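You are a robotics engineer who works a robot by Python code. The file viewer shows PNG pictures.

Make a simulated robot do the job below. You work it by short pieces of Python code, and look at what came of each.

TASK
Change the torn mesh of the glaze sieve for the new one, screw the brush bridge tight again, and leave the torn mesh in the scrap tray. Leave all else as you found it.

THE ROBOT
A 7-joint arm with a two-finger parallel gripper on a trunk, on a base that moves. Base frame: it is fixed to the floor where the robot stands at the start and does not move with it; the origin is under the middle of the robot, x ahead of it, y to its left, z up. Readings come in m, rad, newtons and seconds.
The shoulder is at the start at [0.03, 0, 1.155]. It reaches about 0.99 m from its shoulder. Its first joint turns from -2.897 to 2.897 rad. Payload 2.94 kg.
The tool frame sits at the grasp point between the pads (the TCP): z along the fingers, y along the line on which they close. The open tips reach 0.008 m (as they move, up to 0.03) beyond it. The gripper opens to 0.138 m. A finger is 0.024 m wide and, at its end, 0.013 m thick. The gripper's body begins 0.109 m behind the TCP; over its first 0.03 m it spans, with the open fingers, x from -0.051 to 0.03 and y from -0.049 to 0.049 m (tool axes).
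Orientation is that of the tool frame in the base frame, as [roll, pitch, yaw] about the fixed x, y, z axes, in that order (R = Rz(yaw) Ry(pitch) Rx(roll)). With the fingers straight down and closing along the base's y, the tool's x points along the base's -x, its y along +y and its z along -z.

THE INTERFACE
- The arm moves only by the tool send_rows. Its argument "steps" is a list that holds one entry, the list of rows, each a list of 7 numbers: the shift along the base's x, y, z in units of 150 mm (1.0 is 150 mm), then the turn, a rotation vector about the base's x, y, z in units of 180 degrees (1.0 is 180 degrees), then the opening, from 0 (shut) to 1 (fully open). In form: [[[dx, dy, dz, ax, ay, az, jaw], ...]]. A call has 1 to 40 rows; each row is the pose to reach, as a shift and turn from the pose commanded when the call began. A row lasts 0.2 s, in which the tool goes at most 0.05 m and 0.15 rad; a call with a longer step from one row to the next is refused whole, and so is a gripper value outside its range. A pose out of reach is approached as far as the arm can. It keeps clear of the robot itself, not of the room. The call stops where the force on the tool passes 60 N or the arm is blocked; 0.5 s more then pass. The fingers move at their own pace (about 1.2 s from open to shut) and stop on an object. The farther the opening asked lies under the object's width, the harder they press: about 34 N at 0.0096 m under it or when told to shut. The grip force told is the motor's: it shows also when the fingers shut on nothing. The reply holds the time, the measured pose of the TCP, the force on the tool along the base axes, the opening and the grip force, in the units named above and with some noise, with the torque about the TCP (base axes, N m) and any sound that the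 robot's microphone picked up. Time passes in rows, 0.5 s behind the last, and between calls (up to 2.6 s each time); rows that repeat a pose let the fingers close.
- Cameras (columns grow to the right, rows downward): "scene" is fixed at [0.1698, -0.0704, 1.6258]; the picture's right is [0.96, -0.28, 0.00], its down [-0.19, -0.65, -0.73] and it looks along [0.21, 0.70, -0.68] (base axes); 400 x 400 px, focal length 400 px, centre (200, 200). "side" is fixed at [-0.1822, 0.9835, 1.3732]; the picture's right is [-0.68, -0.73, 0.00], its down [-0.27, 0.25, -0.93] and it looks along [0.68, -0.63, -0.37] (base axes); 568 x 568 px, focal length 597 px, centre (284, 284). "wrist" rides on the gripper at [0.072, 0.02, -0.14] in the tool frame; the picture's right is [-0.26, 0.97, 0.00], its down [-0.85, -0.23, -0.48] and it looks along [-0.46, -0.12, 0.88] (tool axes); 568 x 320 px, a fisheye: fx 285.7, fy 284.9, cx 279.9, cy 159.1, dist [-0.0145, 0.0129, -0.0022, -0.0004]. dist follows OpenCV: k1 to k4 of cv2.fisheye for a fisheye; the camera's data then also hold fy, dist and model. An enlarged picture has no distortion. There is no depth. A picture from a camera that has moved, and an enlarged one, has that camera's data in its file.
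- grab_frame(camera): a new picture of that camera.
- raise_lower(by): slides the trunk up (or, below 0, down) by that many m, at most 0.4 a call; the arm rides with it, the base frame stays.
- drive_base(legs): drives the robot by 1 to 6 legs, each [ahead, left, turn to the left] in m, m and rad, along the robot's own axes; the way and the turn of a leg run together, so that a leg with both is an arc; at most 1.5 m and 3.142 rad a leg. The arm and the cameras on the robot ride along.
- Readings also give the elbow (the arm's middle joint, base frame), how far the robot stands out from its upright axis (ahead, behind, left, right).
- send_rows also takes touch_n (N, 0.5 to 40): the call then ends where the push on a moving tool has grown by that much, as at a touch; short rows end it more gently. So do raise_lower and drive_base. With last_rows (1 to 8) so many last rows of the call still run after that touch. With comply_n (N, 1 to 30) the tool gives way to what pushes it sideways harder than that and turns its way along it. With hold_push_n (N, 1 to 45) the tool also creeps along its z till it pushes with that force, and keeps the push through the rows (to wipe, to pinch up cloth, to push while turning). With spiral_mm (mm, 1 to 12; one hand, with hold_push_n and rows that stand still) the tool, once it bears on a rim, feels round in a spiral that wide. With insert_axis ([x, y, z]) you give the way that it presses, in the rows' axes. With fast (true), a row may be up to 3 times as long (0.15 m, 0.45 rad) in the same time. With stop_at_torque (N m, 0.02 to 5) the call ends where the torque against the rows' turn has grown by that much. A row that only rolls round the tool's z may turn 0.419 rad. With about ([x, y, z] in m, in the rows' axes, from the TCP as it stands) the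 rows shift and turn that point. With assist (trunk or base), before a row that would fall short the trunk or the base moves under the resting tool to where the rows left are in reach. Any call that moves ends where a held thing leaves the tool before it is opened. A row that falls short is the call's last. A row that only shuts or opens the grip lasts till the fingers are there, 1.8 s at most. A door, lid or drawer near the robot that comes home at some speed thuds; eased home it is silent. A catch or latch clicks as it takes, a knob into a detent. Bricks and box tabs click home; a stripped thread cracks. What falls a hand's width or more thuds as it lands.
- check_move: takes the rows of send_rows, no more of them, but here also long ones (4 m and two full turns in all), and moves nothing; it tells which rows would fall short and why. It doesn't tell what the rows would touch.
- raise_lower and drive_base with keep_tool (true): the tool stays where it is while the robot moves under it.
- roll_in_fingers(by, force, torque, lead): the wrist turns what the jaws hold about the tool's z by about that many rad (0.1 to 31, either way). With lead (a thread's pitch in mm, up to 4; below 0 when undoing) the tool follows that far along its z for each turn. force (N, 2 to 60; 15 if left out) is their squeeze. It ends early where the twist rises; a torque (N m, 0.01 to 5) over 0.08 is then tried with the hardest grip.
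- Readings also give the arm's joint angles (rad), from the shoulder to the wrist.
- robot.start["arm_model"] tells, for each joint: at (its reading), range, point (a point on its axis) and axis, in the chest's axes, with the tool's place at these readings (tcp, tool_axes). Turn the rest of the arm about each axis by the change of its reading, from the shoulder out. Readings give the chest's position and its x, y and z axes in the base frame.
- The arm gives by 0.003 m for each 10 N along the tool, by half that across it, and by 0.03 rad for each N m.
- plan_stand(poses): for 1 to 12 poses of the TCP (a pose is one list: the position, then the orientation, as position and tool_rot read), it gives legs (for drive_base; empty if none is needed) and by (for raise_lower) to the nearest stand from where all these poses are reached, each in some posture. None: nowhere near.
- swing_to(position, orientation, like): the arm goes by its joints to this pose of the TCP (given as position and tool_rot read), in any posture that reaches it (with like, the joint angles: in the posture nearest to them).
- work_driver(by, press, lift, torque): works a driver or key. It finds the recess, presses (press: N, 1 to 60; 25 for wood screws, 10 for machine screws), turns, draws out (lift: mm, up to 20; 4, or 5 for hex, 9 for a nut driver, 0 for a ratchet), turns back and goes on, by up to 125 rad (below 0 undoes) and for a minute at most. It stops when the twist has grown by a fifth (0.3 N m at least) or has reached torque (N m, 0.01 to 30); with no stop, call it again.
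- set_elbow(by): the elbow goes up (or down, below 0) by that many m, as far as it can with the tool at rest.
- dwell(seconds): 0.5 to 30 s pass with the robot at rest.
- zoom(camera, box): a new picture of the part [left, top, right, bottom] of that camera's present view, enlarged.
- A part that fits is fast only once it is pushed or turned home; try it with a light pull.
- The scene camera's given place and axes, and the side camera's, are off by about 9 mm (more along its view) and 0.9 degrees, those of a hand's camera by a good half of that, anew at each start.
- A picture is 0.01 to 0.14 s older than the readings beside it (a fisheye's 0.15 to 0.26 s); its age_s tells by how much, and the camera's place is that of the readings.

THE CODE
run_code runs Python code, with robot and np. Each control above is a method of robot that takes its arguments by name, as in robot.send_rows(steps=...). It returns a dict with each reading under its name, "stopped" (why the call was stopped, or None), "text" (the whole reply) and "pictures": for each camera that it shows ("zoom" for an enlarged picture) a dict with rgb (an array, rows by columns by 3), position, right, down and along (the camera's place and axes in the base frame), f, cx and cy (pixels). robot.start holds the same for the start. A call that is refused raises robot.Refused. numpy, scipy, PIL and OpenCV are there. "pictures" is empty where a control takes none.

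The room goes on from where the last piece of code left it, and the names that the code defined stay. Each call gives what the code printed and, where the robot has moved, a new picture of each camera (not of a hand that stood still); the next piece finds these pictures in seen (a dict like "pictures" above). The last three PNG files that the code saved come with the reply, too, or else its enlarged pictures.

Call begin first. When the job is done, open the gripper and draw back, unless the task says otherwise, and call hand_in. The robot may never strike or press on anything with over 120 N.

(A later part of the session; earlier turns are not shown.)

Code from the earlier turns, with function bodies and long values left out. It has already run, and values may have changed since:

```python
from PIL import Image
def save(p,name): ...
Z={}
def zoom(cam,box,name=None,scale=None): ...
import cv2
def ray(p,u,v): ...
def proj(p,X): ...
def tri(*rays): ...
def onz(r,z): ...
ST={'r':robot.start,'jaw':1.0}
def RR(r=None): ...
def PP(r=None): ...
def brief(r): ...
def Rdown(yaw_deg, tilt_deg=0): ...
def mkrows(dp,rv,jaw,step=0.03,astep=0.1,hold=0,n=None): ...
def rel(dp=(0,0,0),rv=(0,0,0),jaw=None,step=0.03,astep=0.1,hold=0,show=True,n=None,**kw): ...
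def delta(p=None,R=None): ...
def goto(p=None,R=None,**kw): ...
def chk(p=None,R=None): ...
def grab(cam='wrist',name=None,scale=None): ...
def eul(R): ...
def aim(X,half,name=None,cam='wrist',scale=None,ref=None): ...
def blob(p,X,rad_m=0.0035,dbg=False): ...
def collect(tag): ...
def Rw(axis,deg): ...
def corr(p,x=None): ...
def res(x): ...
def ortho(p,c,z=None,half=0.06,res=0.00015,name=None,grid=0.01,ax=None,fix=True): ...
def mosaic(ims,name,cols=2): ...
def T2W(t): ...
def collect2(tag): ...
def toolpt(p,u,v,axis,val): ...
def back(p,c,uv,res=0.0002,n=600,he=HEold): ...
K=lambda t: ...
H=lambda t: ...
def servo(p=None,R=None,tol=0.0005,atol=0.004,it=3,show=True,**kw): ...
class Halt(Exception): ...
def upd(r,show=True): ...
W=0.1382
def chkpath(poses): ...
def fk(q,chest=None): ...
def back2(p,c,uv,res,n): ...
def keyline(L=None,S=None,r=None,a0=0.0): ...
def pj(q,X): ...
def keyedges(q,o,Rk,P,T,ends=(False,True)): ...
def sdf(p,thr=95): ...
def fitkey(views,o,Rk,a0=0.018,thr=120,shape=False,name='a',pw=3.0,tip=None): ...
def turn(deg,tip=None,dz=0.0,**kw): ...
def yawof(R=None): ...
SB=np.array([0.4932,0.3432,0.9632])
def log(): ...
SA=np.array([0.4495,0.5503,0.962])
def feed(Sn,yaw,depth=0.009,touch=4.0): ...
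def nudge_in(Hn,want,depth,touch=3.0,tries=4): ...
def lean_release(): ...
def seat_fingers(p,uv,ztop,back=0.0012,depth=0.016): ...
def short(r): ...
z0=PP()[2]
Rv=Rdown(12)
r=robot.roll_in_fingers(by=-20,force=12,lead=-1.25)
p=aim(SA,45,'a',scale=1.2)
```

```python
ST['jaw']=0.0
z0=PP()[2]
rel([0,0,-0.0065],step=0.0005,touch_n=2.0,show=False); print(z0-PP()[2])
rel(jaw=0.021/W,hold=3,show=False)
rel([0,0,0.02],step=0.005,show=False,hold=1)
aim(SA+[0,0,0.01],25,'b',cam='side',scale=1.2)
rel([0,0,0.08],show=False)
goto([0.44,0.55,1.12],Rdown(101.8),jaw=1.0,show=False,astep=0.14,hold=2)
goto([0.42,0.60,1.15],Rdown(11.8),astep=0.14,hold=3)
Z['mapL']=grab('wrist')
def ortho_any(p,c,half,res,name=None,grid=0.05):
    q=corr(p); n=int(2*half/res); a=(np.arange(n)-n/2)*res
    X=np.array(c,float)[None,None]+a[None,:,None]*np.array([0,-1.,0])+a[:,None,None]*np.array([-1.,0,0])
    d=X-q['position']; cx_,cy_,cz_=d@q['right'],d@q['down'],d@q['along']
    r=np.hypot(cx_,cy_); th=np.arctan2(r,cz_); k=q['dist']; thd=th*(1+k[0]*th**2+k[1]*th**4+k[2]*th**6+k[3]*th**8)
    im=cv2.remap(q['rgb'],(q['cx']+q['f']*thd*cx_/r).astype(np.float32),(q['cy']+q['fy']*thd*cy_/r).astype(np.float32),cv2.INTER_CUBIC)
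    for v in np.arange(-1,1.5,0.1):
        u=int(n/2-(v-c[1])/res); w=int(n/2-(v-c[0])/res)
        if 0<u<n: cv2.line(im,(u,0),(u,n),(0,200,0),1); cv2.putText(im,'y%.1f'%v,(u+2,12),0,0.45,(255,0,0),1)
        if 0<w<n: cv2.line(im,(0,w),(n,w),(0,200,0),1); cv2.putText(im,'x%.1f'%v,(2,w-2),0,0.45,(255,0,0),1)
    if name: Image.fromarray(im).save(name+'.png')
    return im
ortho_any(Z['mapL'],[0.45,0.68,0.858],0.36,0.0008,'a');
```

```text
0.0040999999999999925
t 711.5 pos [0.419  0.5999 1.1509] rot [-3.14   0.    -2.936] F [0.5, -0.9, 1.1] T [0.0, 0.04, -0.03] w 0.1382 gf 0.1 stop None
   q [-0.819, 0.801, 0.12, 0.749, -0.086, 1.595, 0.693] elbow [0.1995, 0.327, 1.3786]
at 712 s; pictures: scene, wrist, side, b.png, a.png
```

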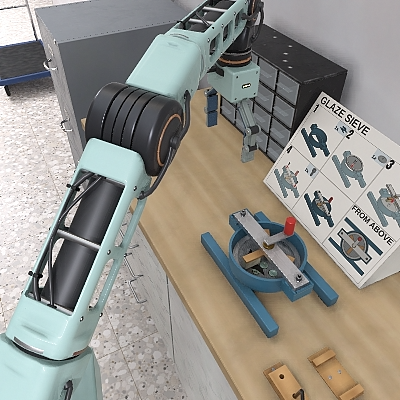

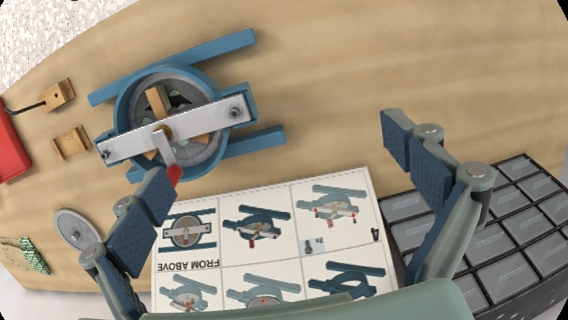

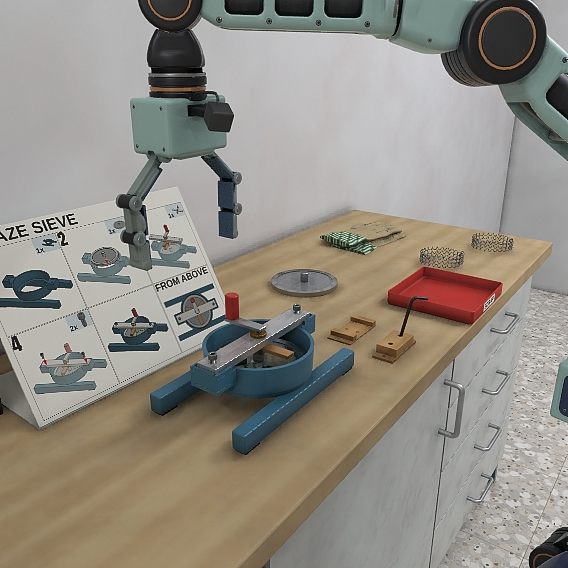

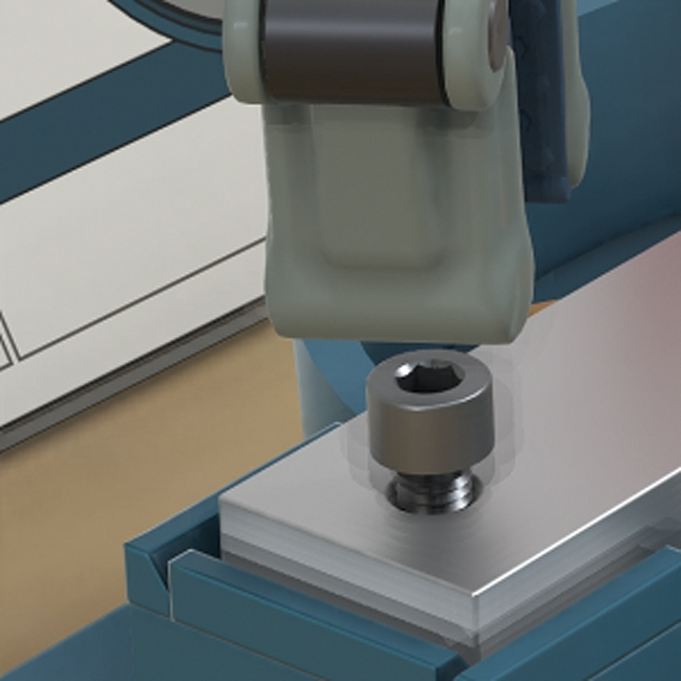

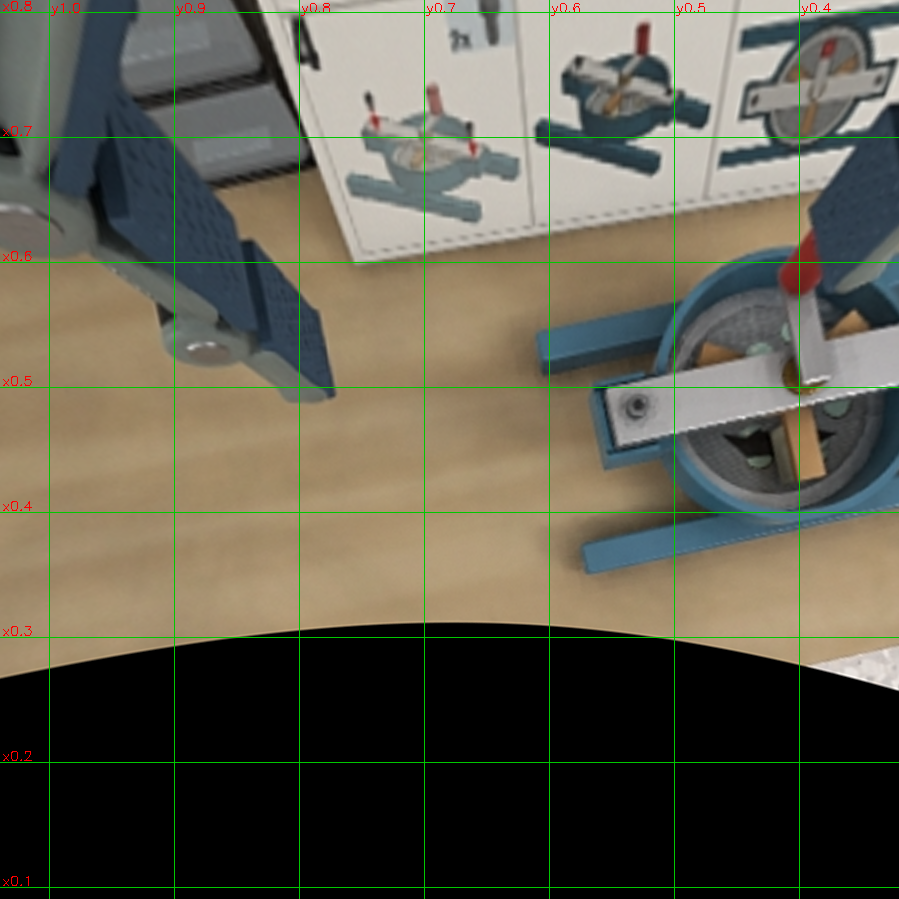

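```python
SA=np.array([0.4494,0.5508,0.963]); SB=np.array([0.4938,0.3440,0.963])
C=(SA+SB)/2; u=(SA-SB)/np.linalg.norm(SA-SB); BY=np.degrees(np.arctan2(-u[0],u[1])); n_=np.array([u[1],-u[0],0]); print(C,BY)
goto([0.44,0.40,1.12],Rdown(60),show=False,astep=0.14,jaw=0.05/W)
upd(robot.drive_base(legs=[[-0.02,0.10,0.0]]),False)
Rb=Rdown(90+BY); Gb=C-0.026*u; Gb[2]=0.9725
goto(Gb+[0,0,0.09],Rb,show=False,astep=0.14,hold=1)
servo(Gb+[0,0,0.05],Rb)
p=aim(C,110,'br0')
ortho(p,[C[0],C[1]-0.03,0.9555],half=0.09,res=0.0002,name='a')
Z['s_ref']=zoom('side',[180,285,330,400],'b',1.5)
```

```text
[0.4716 0.4474 0.963 ] 12.117460462237707
t 718.8 pos [0.4764 0.4214 1.0216] rot [-3.139 -0.001 -1.359] F [0.1, -0.2, 0.1] T [0.02, 0.01, -0.02] w 0.0504 gf 0.0 stop None
   q [-0.155, 0.543, 0.333, 1.604, -0.202, 1.026, -1.236] elbow [0.2015, 0.2598, 1.4423]
   err mm [0.6578 0.5793 0.9   ] deg [ 0.0248  0.1573 -0.0176]
at 719 s; pictures: scene, wrist, side, br0.png, a.png, b.png
```

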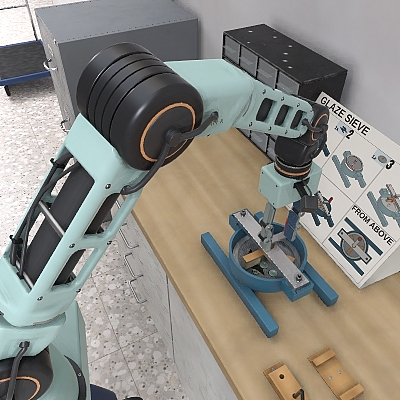

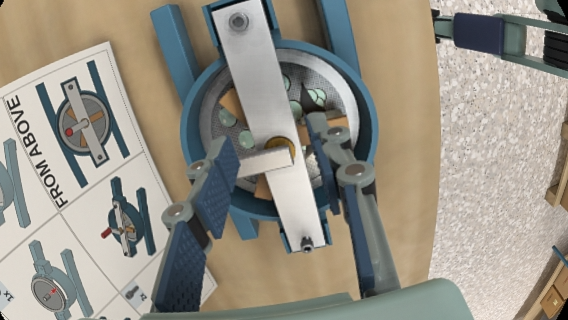

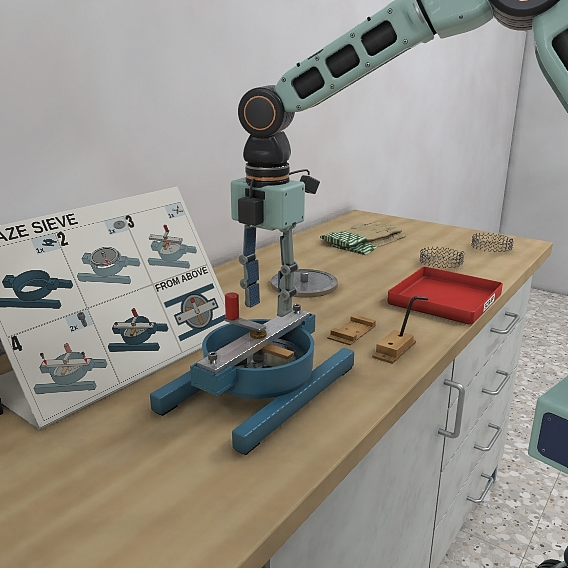

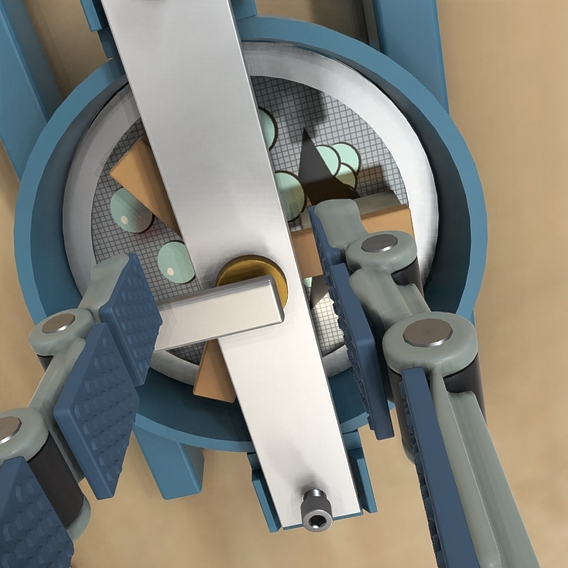

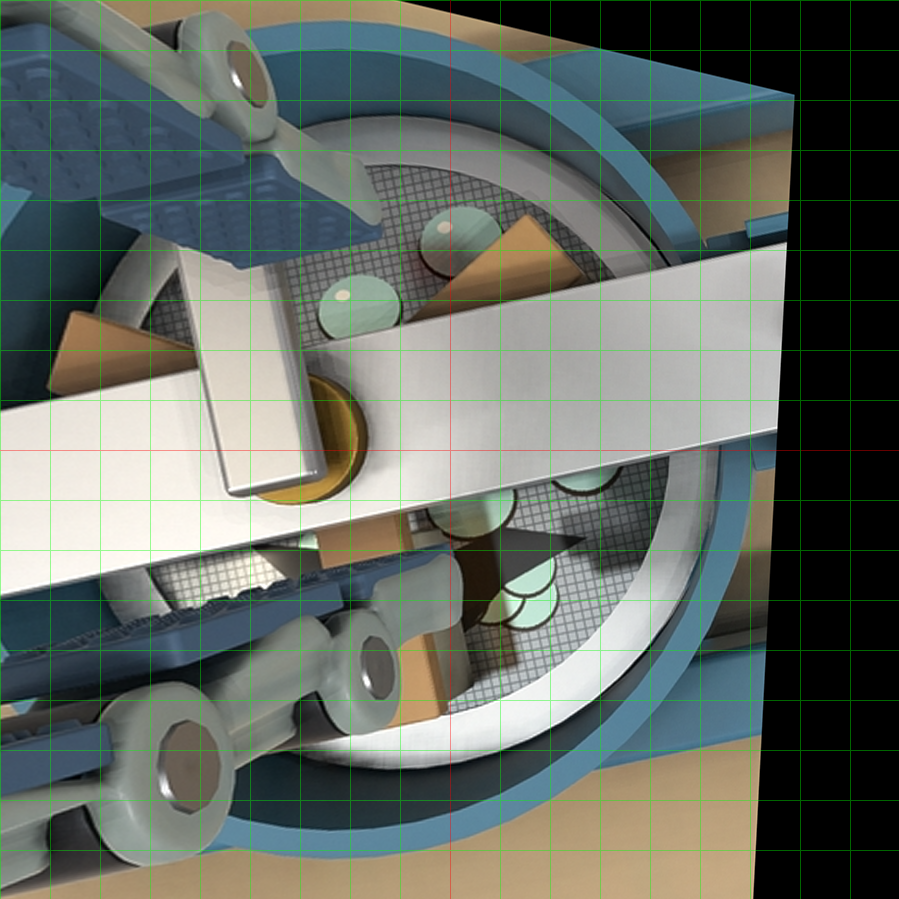

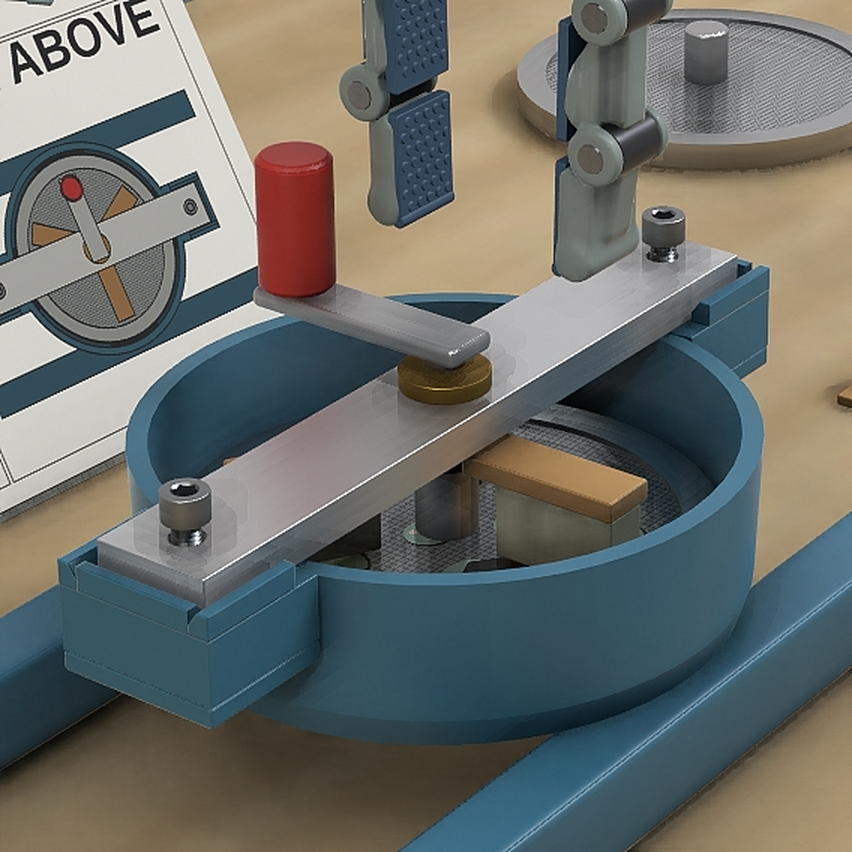

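```python
Gb2=Gb+0.003*n_
dp,rv=delta(Gb2+[0,0,0.02],Rb); rel(dp,rv,step=0.008,hold=1,show=False)
dp,rv=delta(Gb2); rel(dp,step=0.002,touch_n=3.0)
rel(jaw=0.041/W,hold=2)
p=aim(T2W([0,0,0.02]),80,'a',scale=1.5)
zoom('side',[215,285,315,385],'b',1.5);
```

```text
t 722.9 pos [0.4787 0.4235 0.9724] rot [ 3.14  -0.002 -1.364] F [0.0, 0.1, 0.6] T [0.0, -0.04, -0.01] w 0.0504 gf 0.1 stop stopped in row 10: the force on the tool changed by as much as was asked; the commanded pose now lies on the row's line, as far along as the tool got
   q [-0.169, 0.621, 0.316, 1.627, -0.227, 0.932, -1.213] elbow [0.2242, 0.2659, 1.427]
t 723.9 pos [0.4808 0.4229 0.973 ] rot [ 3.14  -0.002 -1.364] F [-0.8, -0.3, 0.6] T [-0.02, 0.04, 0.03] w 0.0412 gf 0.1 stop None
   q [-0.169, 0.623, 0.316, 1.623, -0.227, 0.934, -1.215] elbow [0.2242, 0.2659, 1.427]
at 724 s; pictures: scene, wrist, side, a.png, b.png
```

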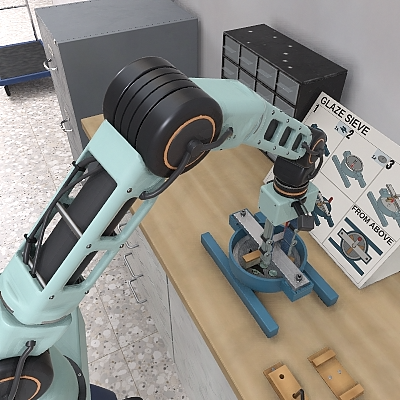

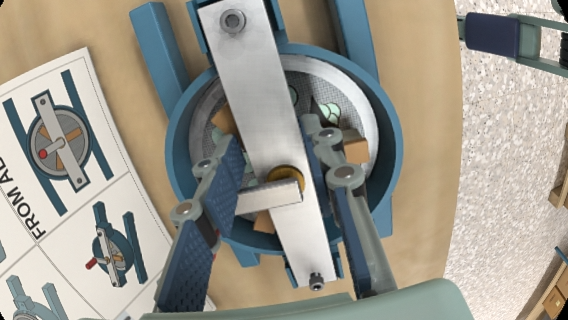

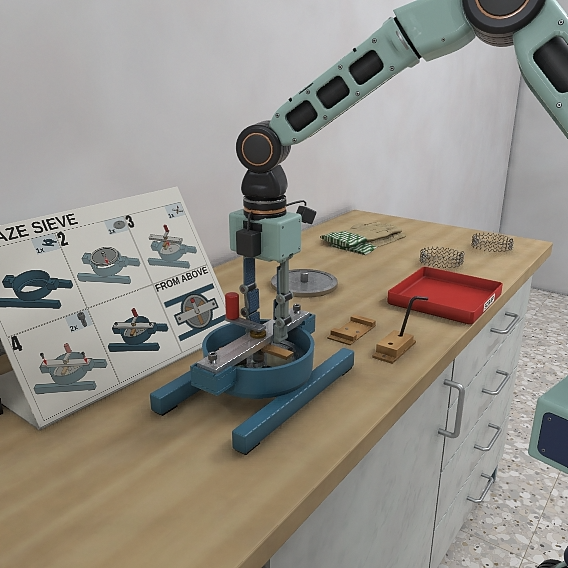

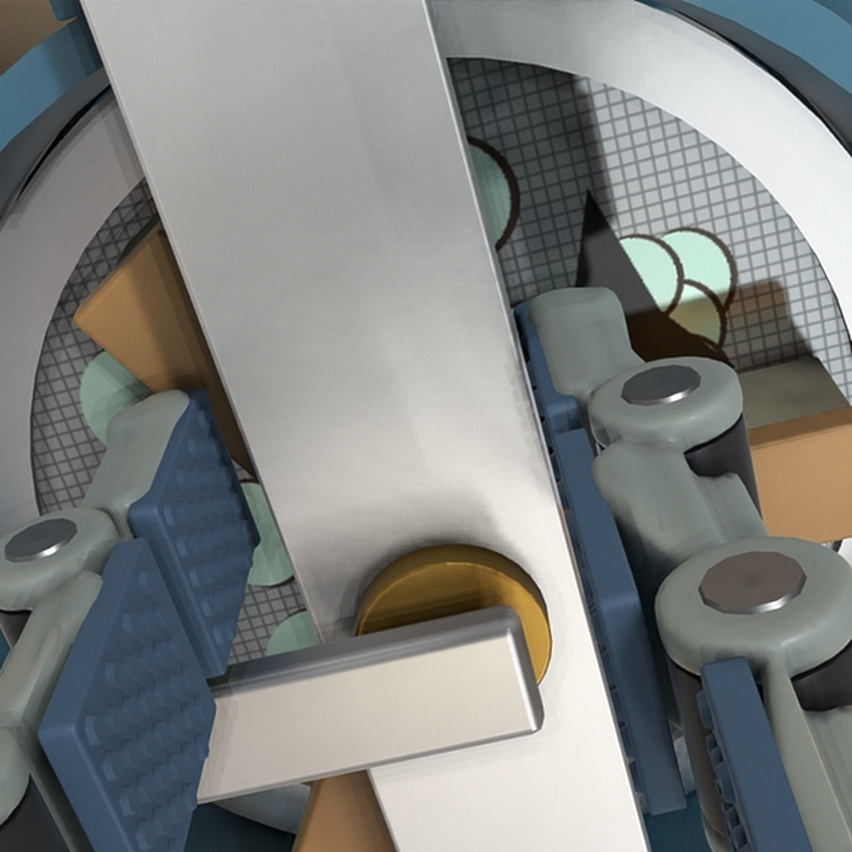

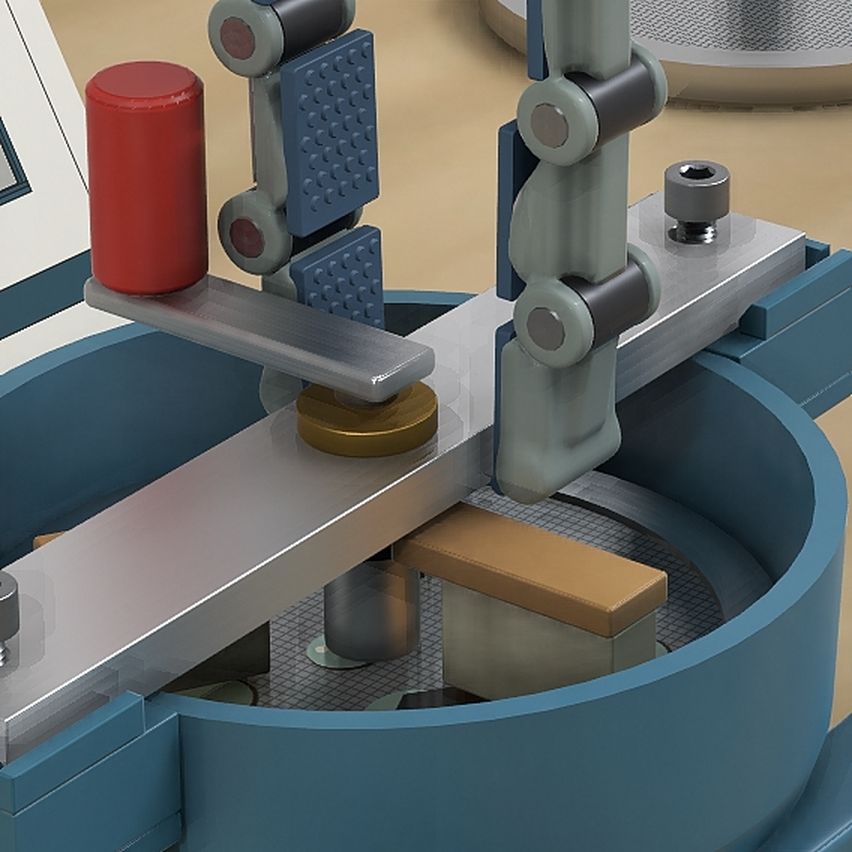

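```python
rel(-0.0017*n_,hold=2)
rel(jaw=0.033/W,hold=3)
print(ST['r'].get('mean force'))
```

```text
t 724.6 pos [0.48   0.4218 0.973 ] rot [ 3.14  -0.002 -1.364] F [-0.5, -0.6, 0.6] T [0.01, -0.01, -0.01] w 0.0412 gf 0.1 stop None
   q [-0.168, 0.618, 0.316, 1.63, -0.227, 0.93, -1.215] elbow [0.2207, 0.267, 1.4281]
t 725.8 pos [0.4773 0.4209 0.9723] rot [ 3.14  -0.002 -1.364] F [-3.0, -0.4, -0.1] T [-0.01, 0.0, -0.02] w 0.0361 gf 8.2 stop None
   q [-0.168, 0.618, 0.316, 1.634, -0.227, 0.93, -1.215] elbow [0.2207, 0.267, 1.4281]
[-2.03, -0.3, 0.08]
at 726 s; pictures: scene, wrist, side
```

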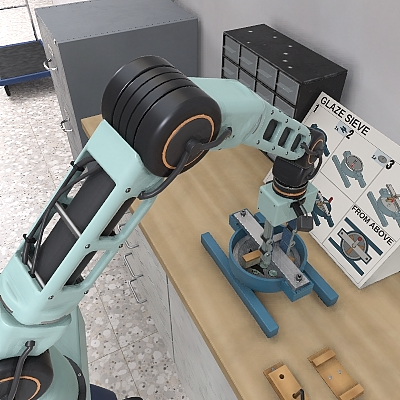

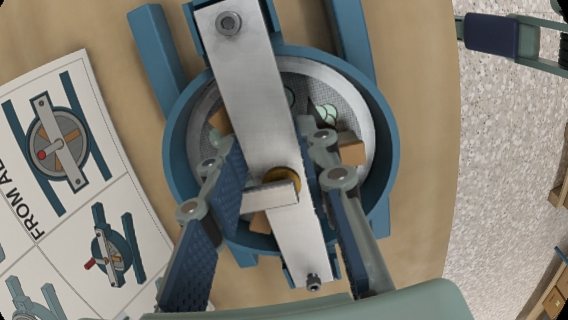

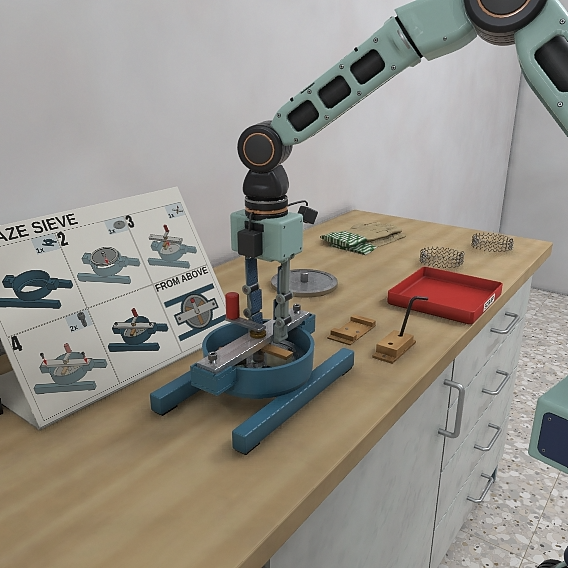

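```python
rel(-0.0005*n_,jaw=0,hold=4)
BR0=(PP(),RR()); Z['br_w0']=grab('wrist')
rel([0,0,0.009],step=0.001,touch_n=10.0)
upd(robot.dwell(seconds=1.5)); print(ST['r'].get('mean force'))
zoom('side',[180,285,330,400],'b',1.5);
```

```text
t 727.2 pos [0.4773 0.4209 0.9723] rot [ 3.135  0.    -1.364] F [-2.6, -1.8, -0.7] T [0.01, 0.03, -0.03] w 0.0361 gf 32.6 stop None
   q [-0.168, 0.62, 0.318, 1.63, -0.225, 0.934, -1.215] elbow [0.2211, 0.2711, 1.4282]
t 729.2 pos [0.4793 0.4219 0.9797] rot [ 3.137 -0.006 -1.362] F [-0.2, -0.5, -5.0] T [-0.17, -0.03, -0.04] w 0.0361 gf 32.9 stop None
   q [-0.169, 0.611, 0.318, 1.623, -0.227, 0.951, -1.213] elbow [0.217, 0.2669, 1.4303]
t 730.7 pos [0.4793 0.422  0.9798] rot [ 3.137 -0.007 -1.361] F [-0.6, -0.5, -4.2] T [-0.21, -0.04, 0.01] w 0.0361 gf 32.9 stop None
   q [-0.171, 0.611, 0.318, 1.623, -0.229, 0.951, -1.213] elbow [0.2194, 0.2694, 1.4308]
[0.08, -0.25, -5.12]
at 731 s; pictures: scene, wrist, side, b.png
```

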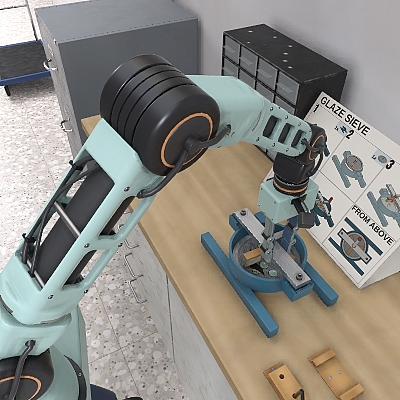

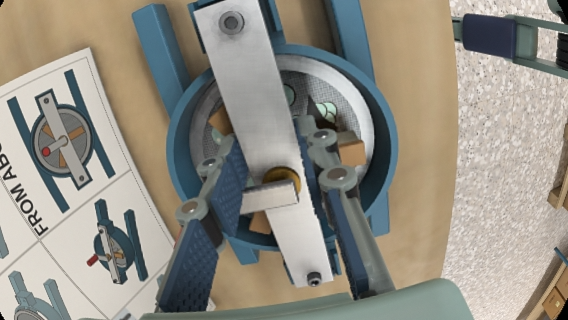

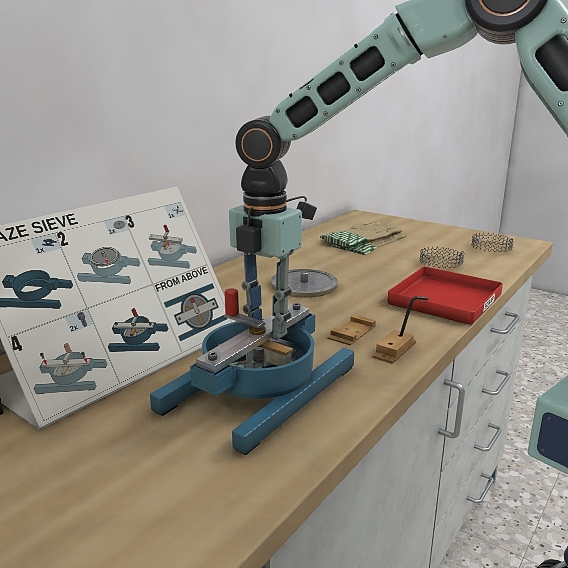

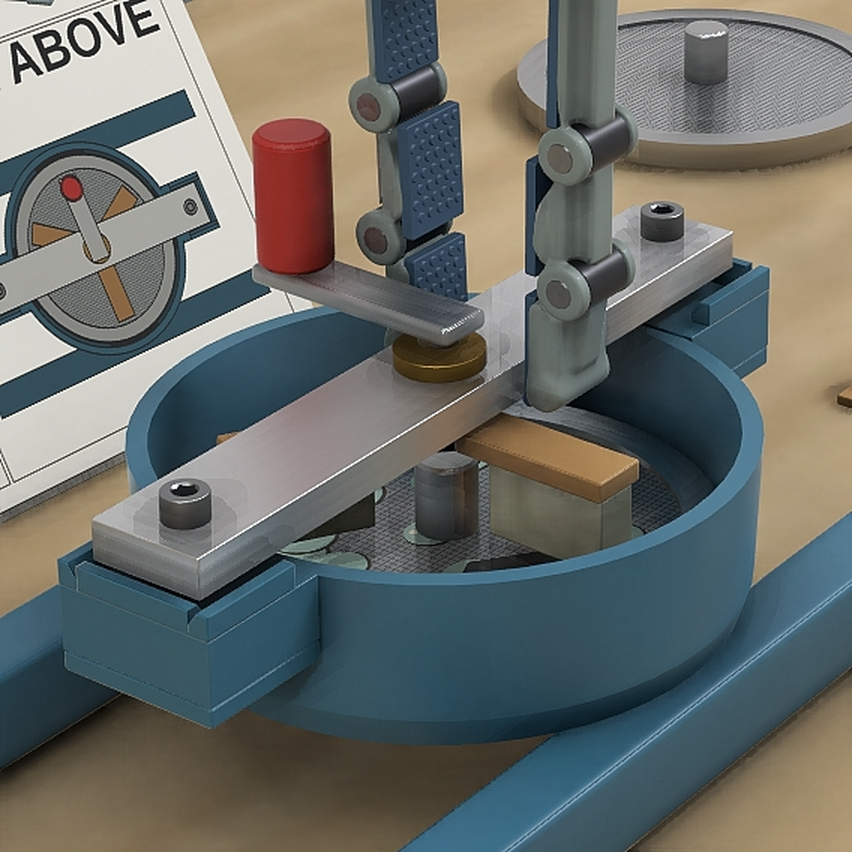

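```python
r=rel([0,0,0.008],step=0.001,touch_n=4.0,hold=2); print(r.get('mean force'))
assert not r['stopped']
r=rel([0,0,0.055],step=0.004,touch_n=5.0,hold=2); print(r.get('mean force'))
zoom('side',[180,255,330,400],'b',1.5);
```

```text
t 733.0 pos [0.4776 0.4231 0.9878] rot [ 3.138 -0.004 -1.362] F [-0.9, -0.5, -4.6] T [-0.14, -0.04, 0.02] w 0.0361 gf 33.2 stop None
   q [-0.168, 0.599, 0.321, 1.614, -0.222, 0.969, -1.216] elbow [0.2157, 0.2708, 1.4309]
[0.07, 0.2, -4.32]
t 736.4 pos [0.4786 0.4223 1.0452] rot [ 3.138 -0.004 -1.362] F [-0.1, 0.2, -4.4] T [-0.11, -0.02, -0.01] w 0.0361 gf 32.5 stop None
   q [-0.152, 0.527, 0.342, 1.557, -0.194, 1.096, -1.239] elbow [0.1932, 0.2619, 1.4477]
[0.23, 0.45, -4.62]
at 736 s; pictures: scene, wrist, side, b.png
```

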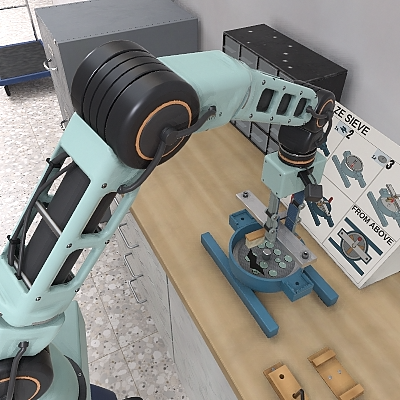

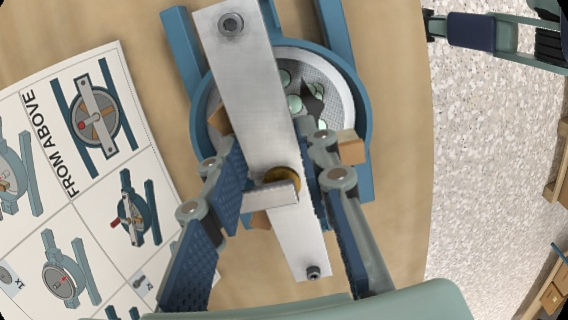

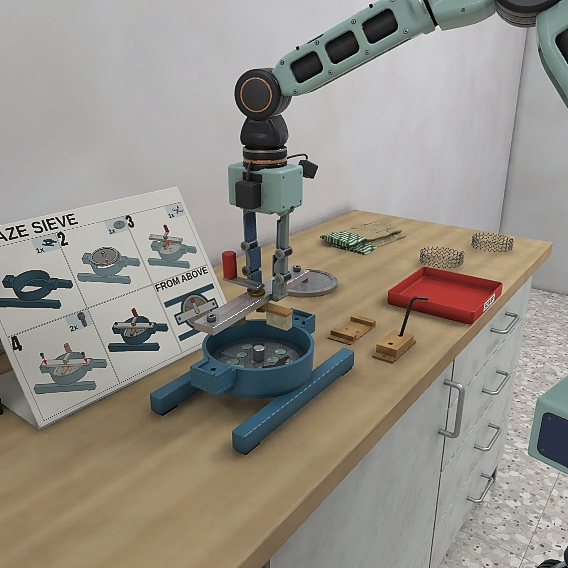

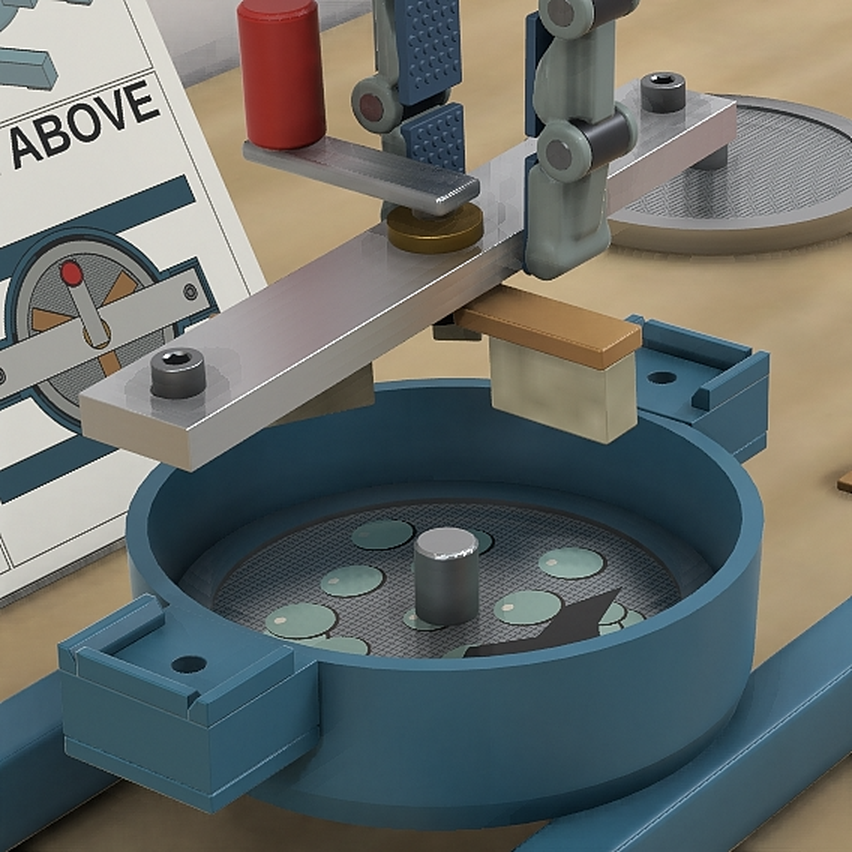

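```python
PK=np.array([0.390,0.712,1.045])
goto(PK,step=0.018,show=False)
goto([PK[0],PK[1],0.945],step=0.012,hold=1)
Z['br_w1']=grab('wrist')
r=rel([0,0,-0.03],step=0.001,touch_n=2.5)
upd(robot.dwell(seconds=1.0)); print(ST['r'].get('mean force'))
aim(PP()+[0,0.02,-0.03],90,'b',cam='side',scale=1.5);
```

```text
t 742.5 pos [0.3901 0.7137 0.9446] rot [ 3.139 -0.001 -1.363] F [0.4, -0.7, -3.4] T [-0.12, -0.03, 0.02] w 0.0361 gf 32.8 stop None
   q [-0.717, 0.946, 0.342, 1.115, -0.305, 1.129, -0.724] elbow [0.2184, 0.4314, 1.3388]
t 748.1 pos [0.39   0.7126 0.9242] rot [-3.142  0.003 -1.362] F [0.3, -0.5, -2.1] T [0.06, -0.01, -0.02] w 0.0361 gf 32.3 stop stopped in row 26: the force on the tool changed by as much as was asked; the commanded pose now lies on the row's line, as far along as the tool got
   q [-0.716, 0.97, 0.337, 1.134, -0.311, 1.082, -0.721] elbow [0.2205, 0.4322, 1.3295]
t 749.1 pos [0.39   0.7126 0.9242] rot [-3.142  0.003 -1.362] F [0.7, 0.2, -3.1] T [0.04, 0.0, -0.01] w 0.0361 gf 33.0 stop None
   q [-0.716, 0.97, 0.337, 1.134, -0.311, 1.082, -0.721] elbow [0.2205, 0.4322, 1.3295]
[0.09, -0.07, -2.27]
at 749 s; pictures: scene, wrist, side, b.png
```

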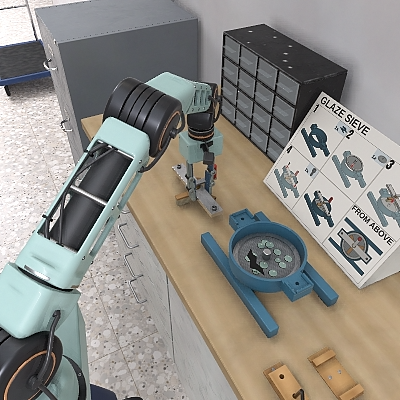

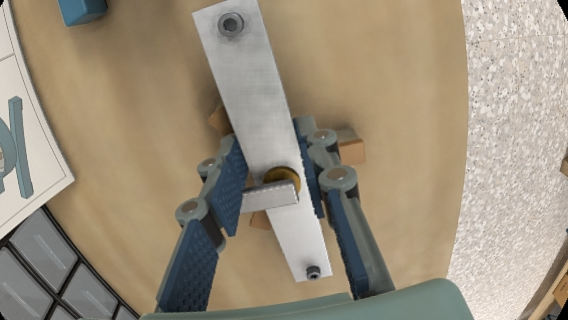

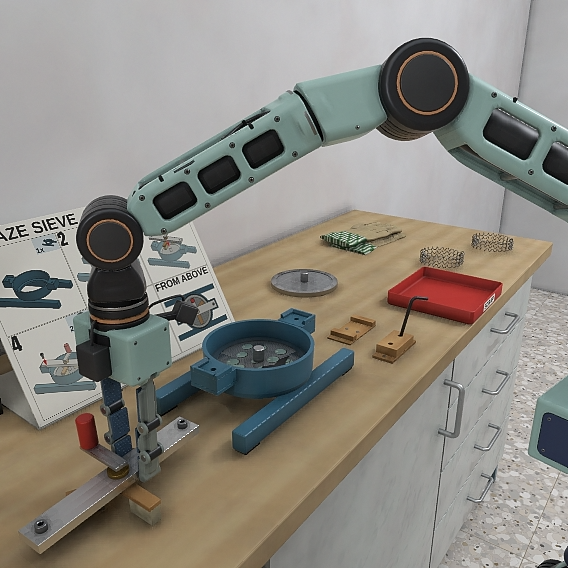

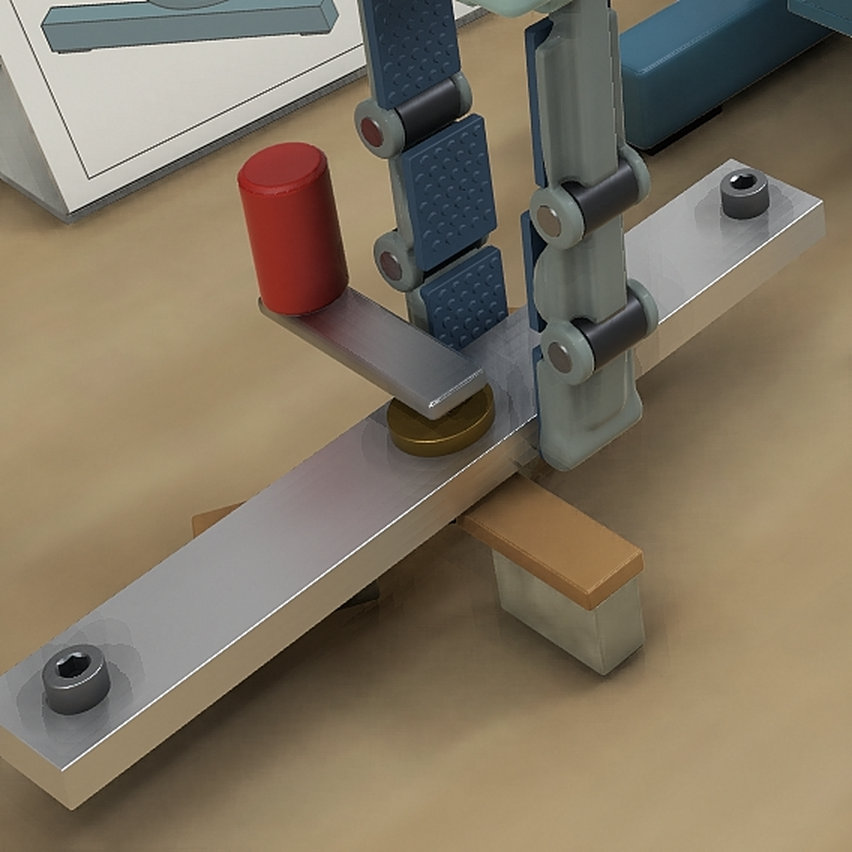

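```python
r=rel([0,0,-0.001],hold=3); print(r.get('mean force'))
BRP=(PP(),RR())
rel(jaw=0.0345/W,hold=2,show=False)
rel(jaw=0.039/W,hold=2,show=False)
rel(jaw=0.05/W,hold=3)
Z['br_w2']=grab('wrist')
aim(PP()+[0,0.02,-0.03],90,'b',cam='side',scale=1.5);
```

```text
t 750.0 pos [0.39   0.7126 0.9242] rot [-3.142  0.003 -1.362] F [-0.8, 0.4, -2.4] T [0.05, -0.01, -0.01] w 0.0361 gf 33.0 stop None
   q [-0.716, 0.97, 0.337, 1.134, -0.311, 1.082, -0.721] elbow [0.2205, 0.4322, 1.3295]
[0.31, -0.35, -2.44]
t 752.8 pos [0.3898 0.713  0.9222] rot [-3.142  0.003 -1.362] F [-0.3, 0.1, 0.3] T [0.02, 0.01, 0.03] w 0.0499 gf 0.1 stop None
   q [-0.717, 0.974, 0.335, 1.131, -0.311, 1.082, -0.721] elbow [0.2205, 0.4353, 1.3315]
at 753 s; pictures: scene, wrist, side, b.png
```

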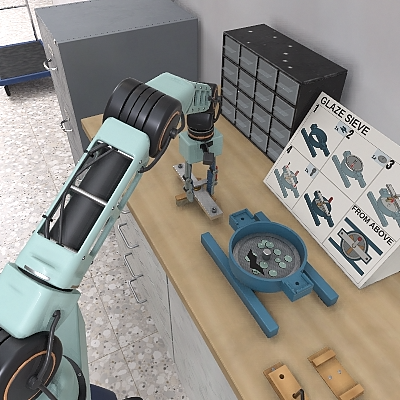

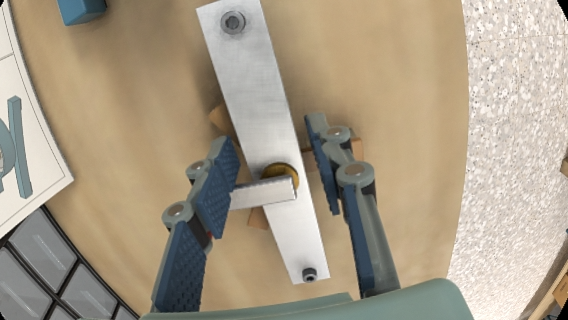

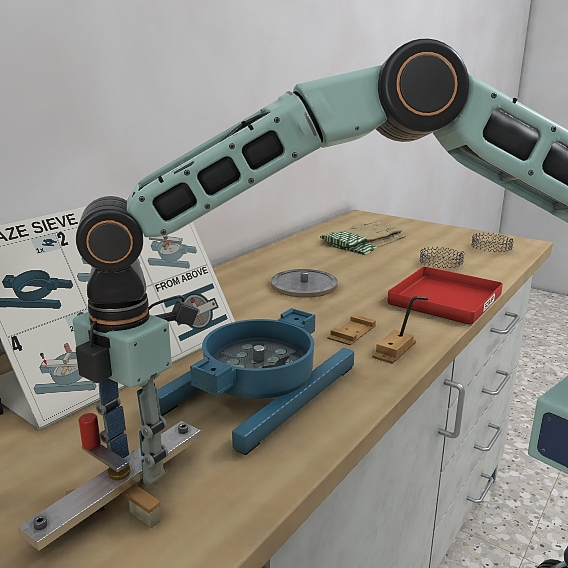

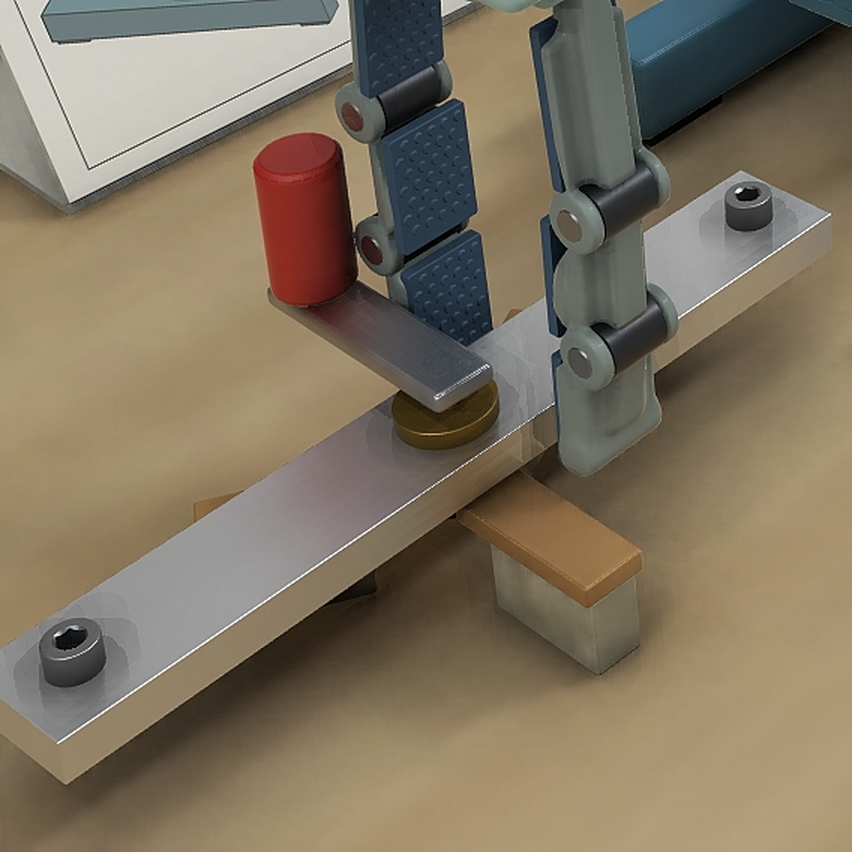

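```python
rel([0,0,0.11],step=0.015,show=False)
goto([C[0],C[1]+0.1,1.05],Rdown(102),show=False)
goto([C[0],C[1],1.01],Rdown(102),jaw=0.07/W,hold=3,show=False)
Z['m1']=aim([C[0],C[1],0.915],115)
goto([C[0],C[1],1.01],Rdown(12),hold=3,show=False,astep=0.14)
Z['m2']=aim([C[0],C[1],0.915],115)
mosaic([ortho(Z[k],[C[0],C[1],0.92],half=0.09,res=0.0003) for k in ['m1','m2']],'a')
Z['s_mesh0']=zoom('side',[190,300,330,400],'b',1.5)
```

```text
at 761 s; pictures: scene, wrist, side, a.png, b.png
```

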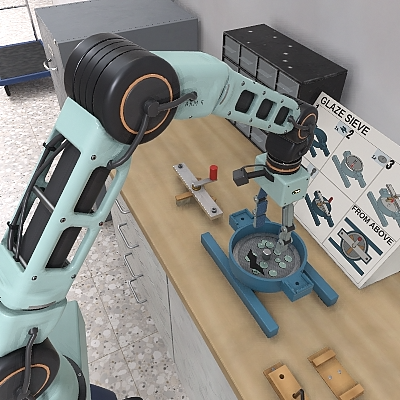

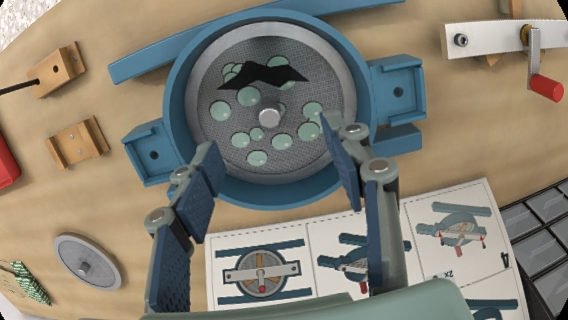

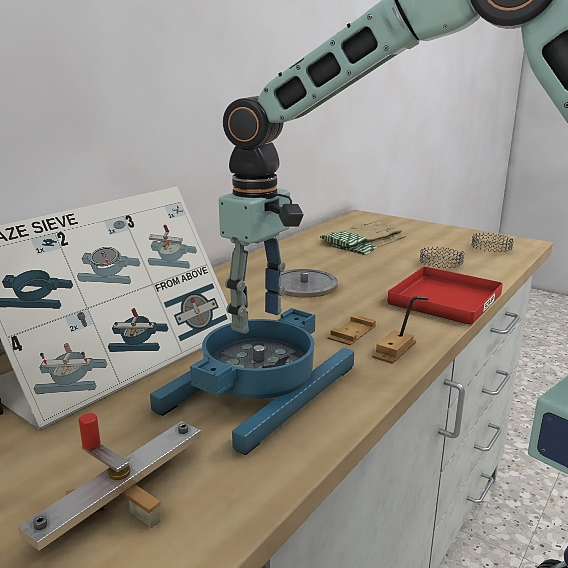

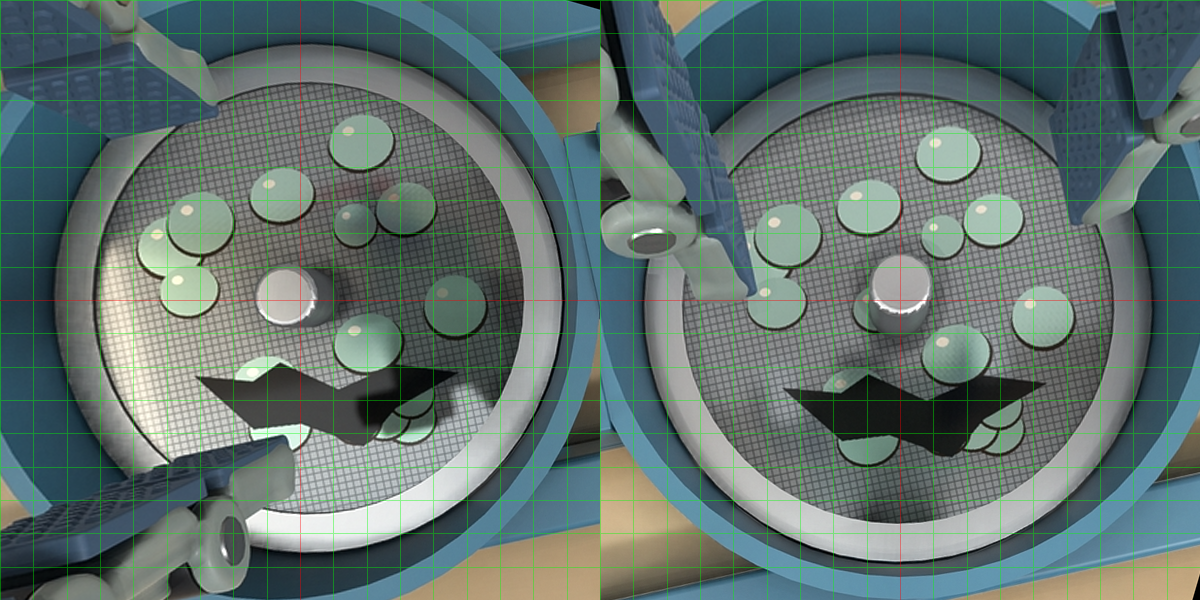

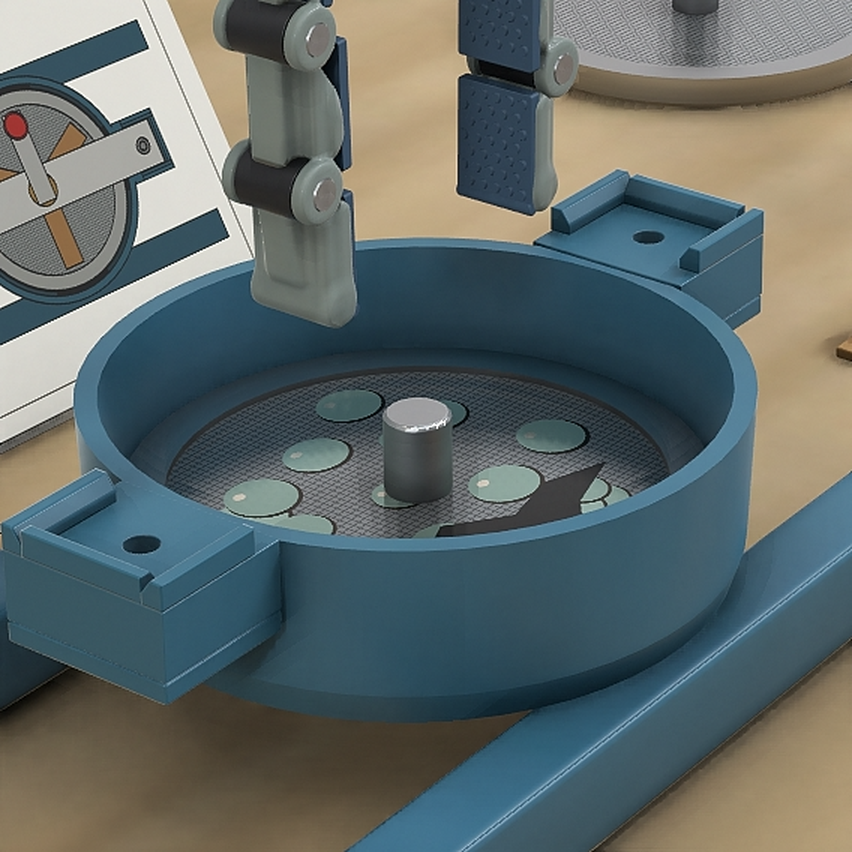

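```python
KN=tri(back2(Z['m1'],[C[0],C[1],0.92],(285,297),0.0003,600),back2(Z['m2'],[C[0],C[1],0.92],(301,285),0.0003,600)); print(KN)
KN=KN[0]
goto([0.50,0.30,1.10],show=False,jaw=1.0)
goto([0.60,0.12,1.10],Rdown(12),hold=3,show=False)
Z['mapR']=grab('wrist')
ortho_any(Z['mapR'],[0.60,0.10,0.862],0.32,0.0007,'a');
```

```text
(array([0.472 , 0.4477, 0.9315]), [0.00013276066485586694, 0.00013276066485607742])
at 765 s; pictures: scene, wrist, side, a.png
```

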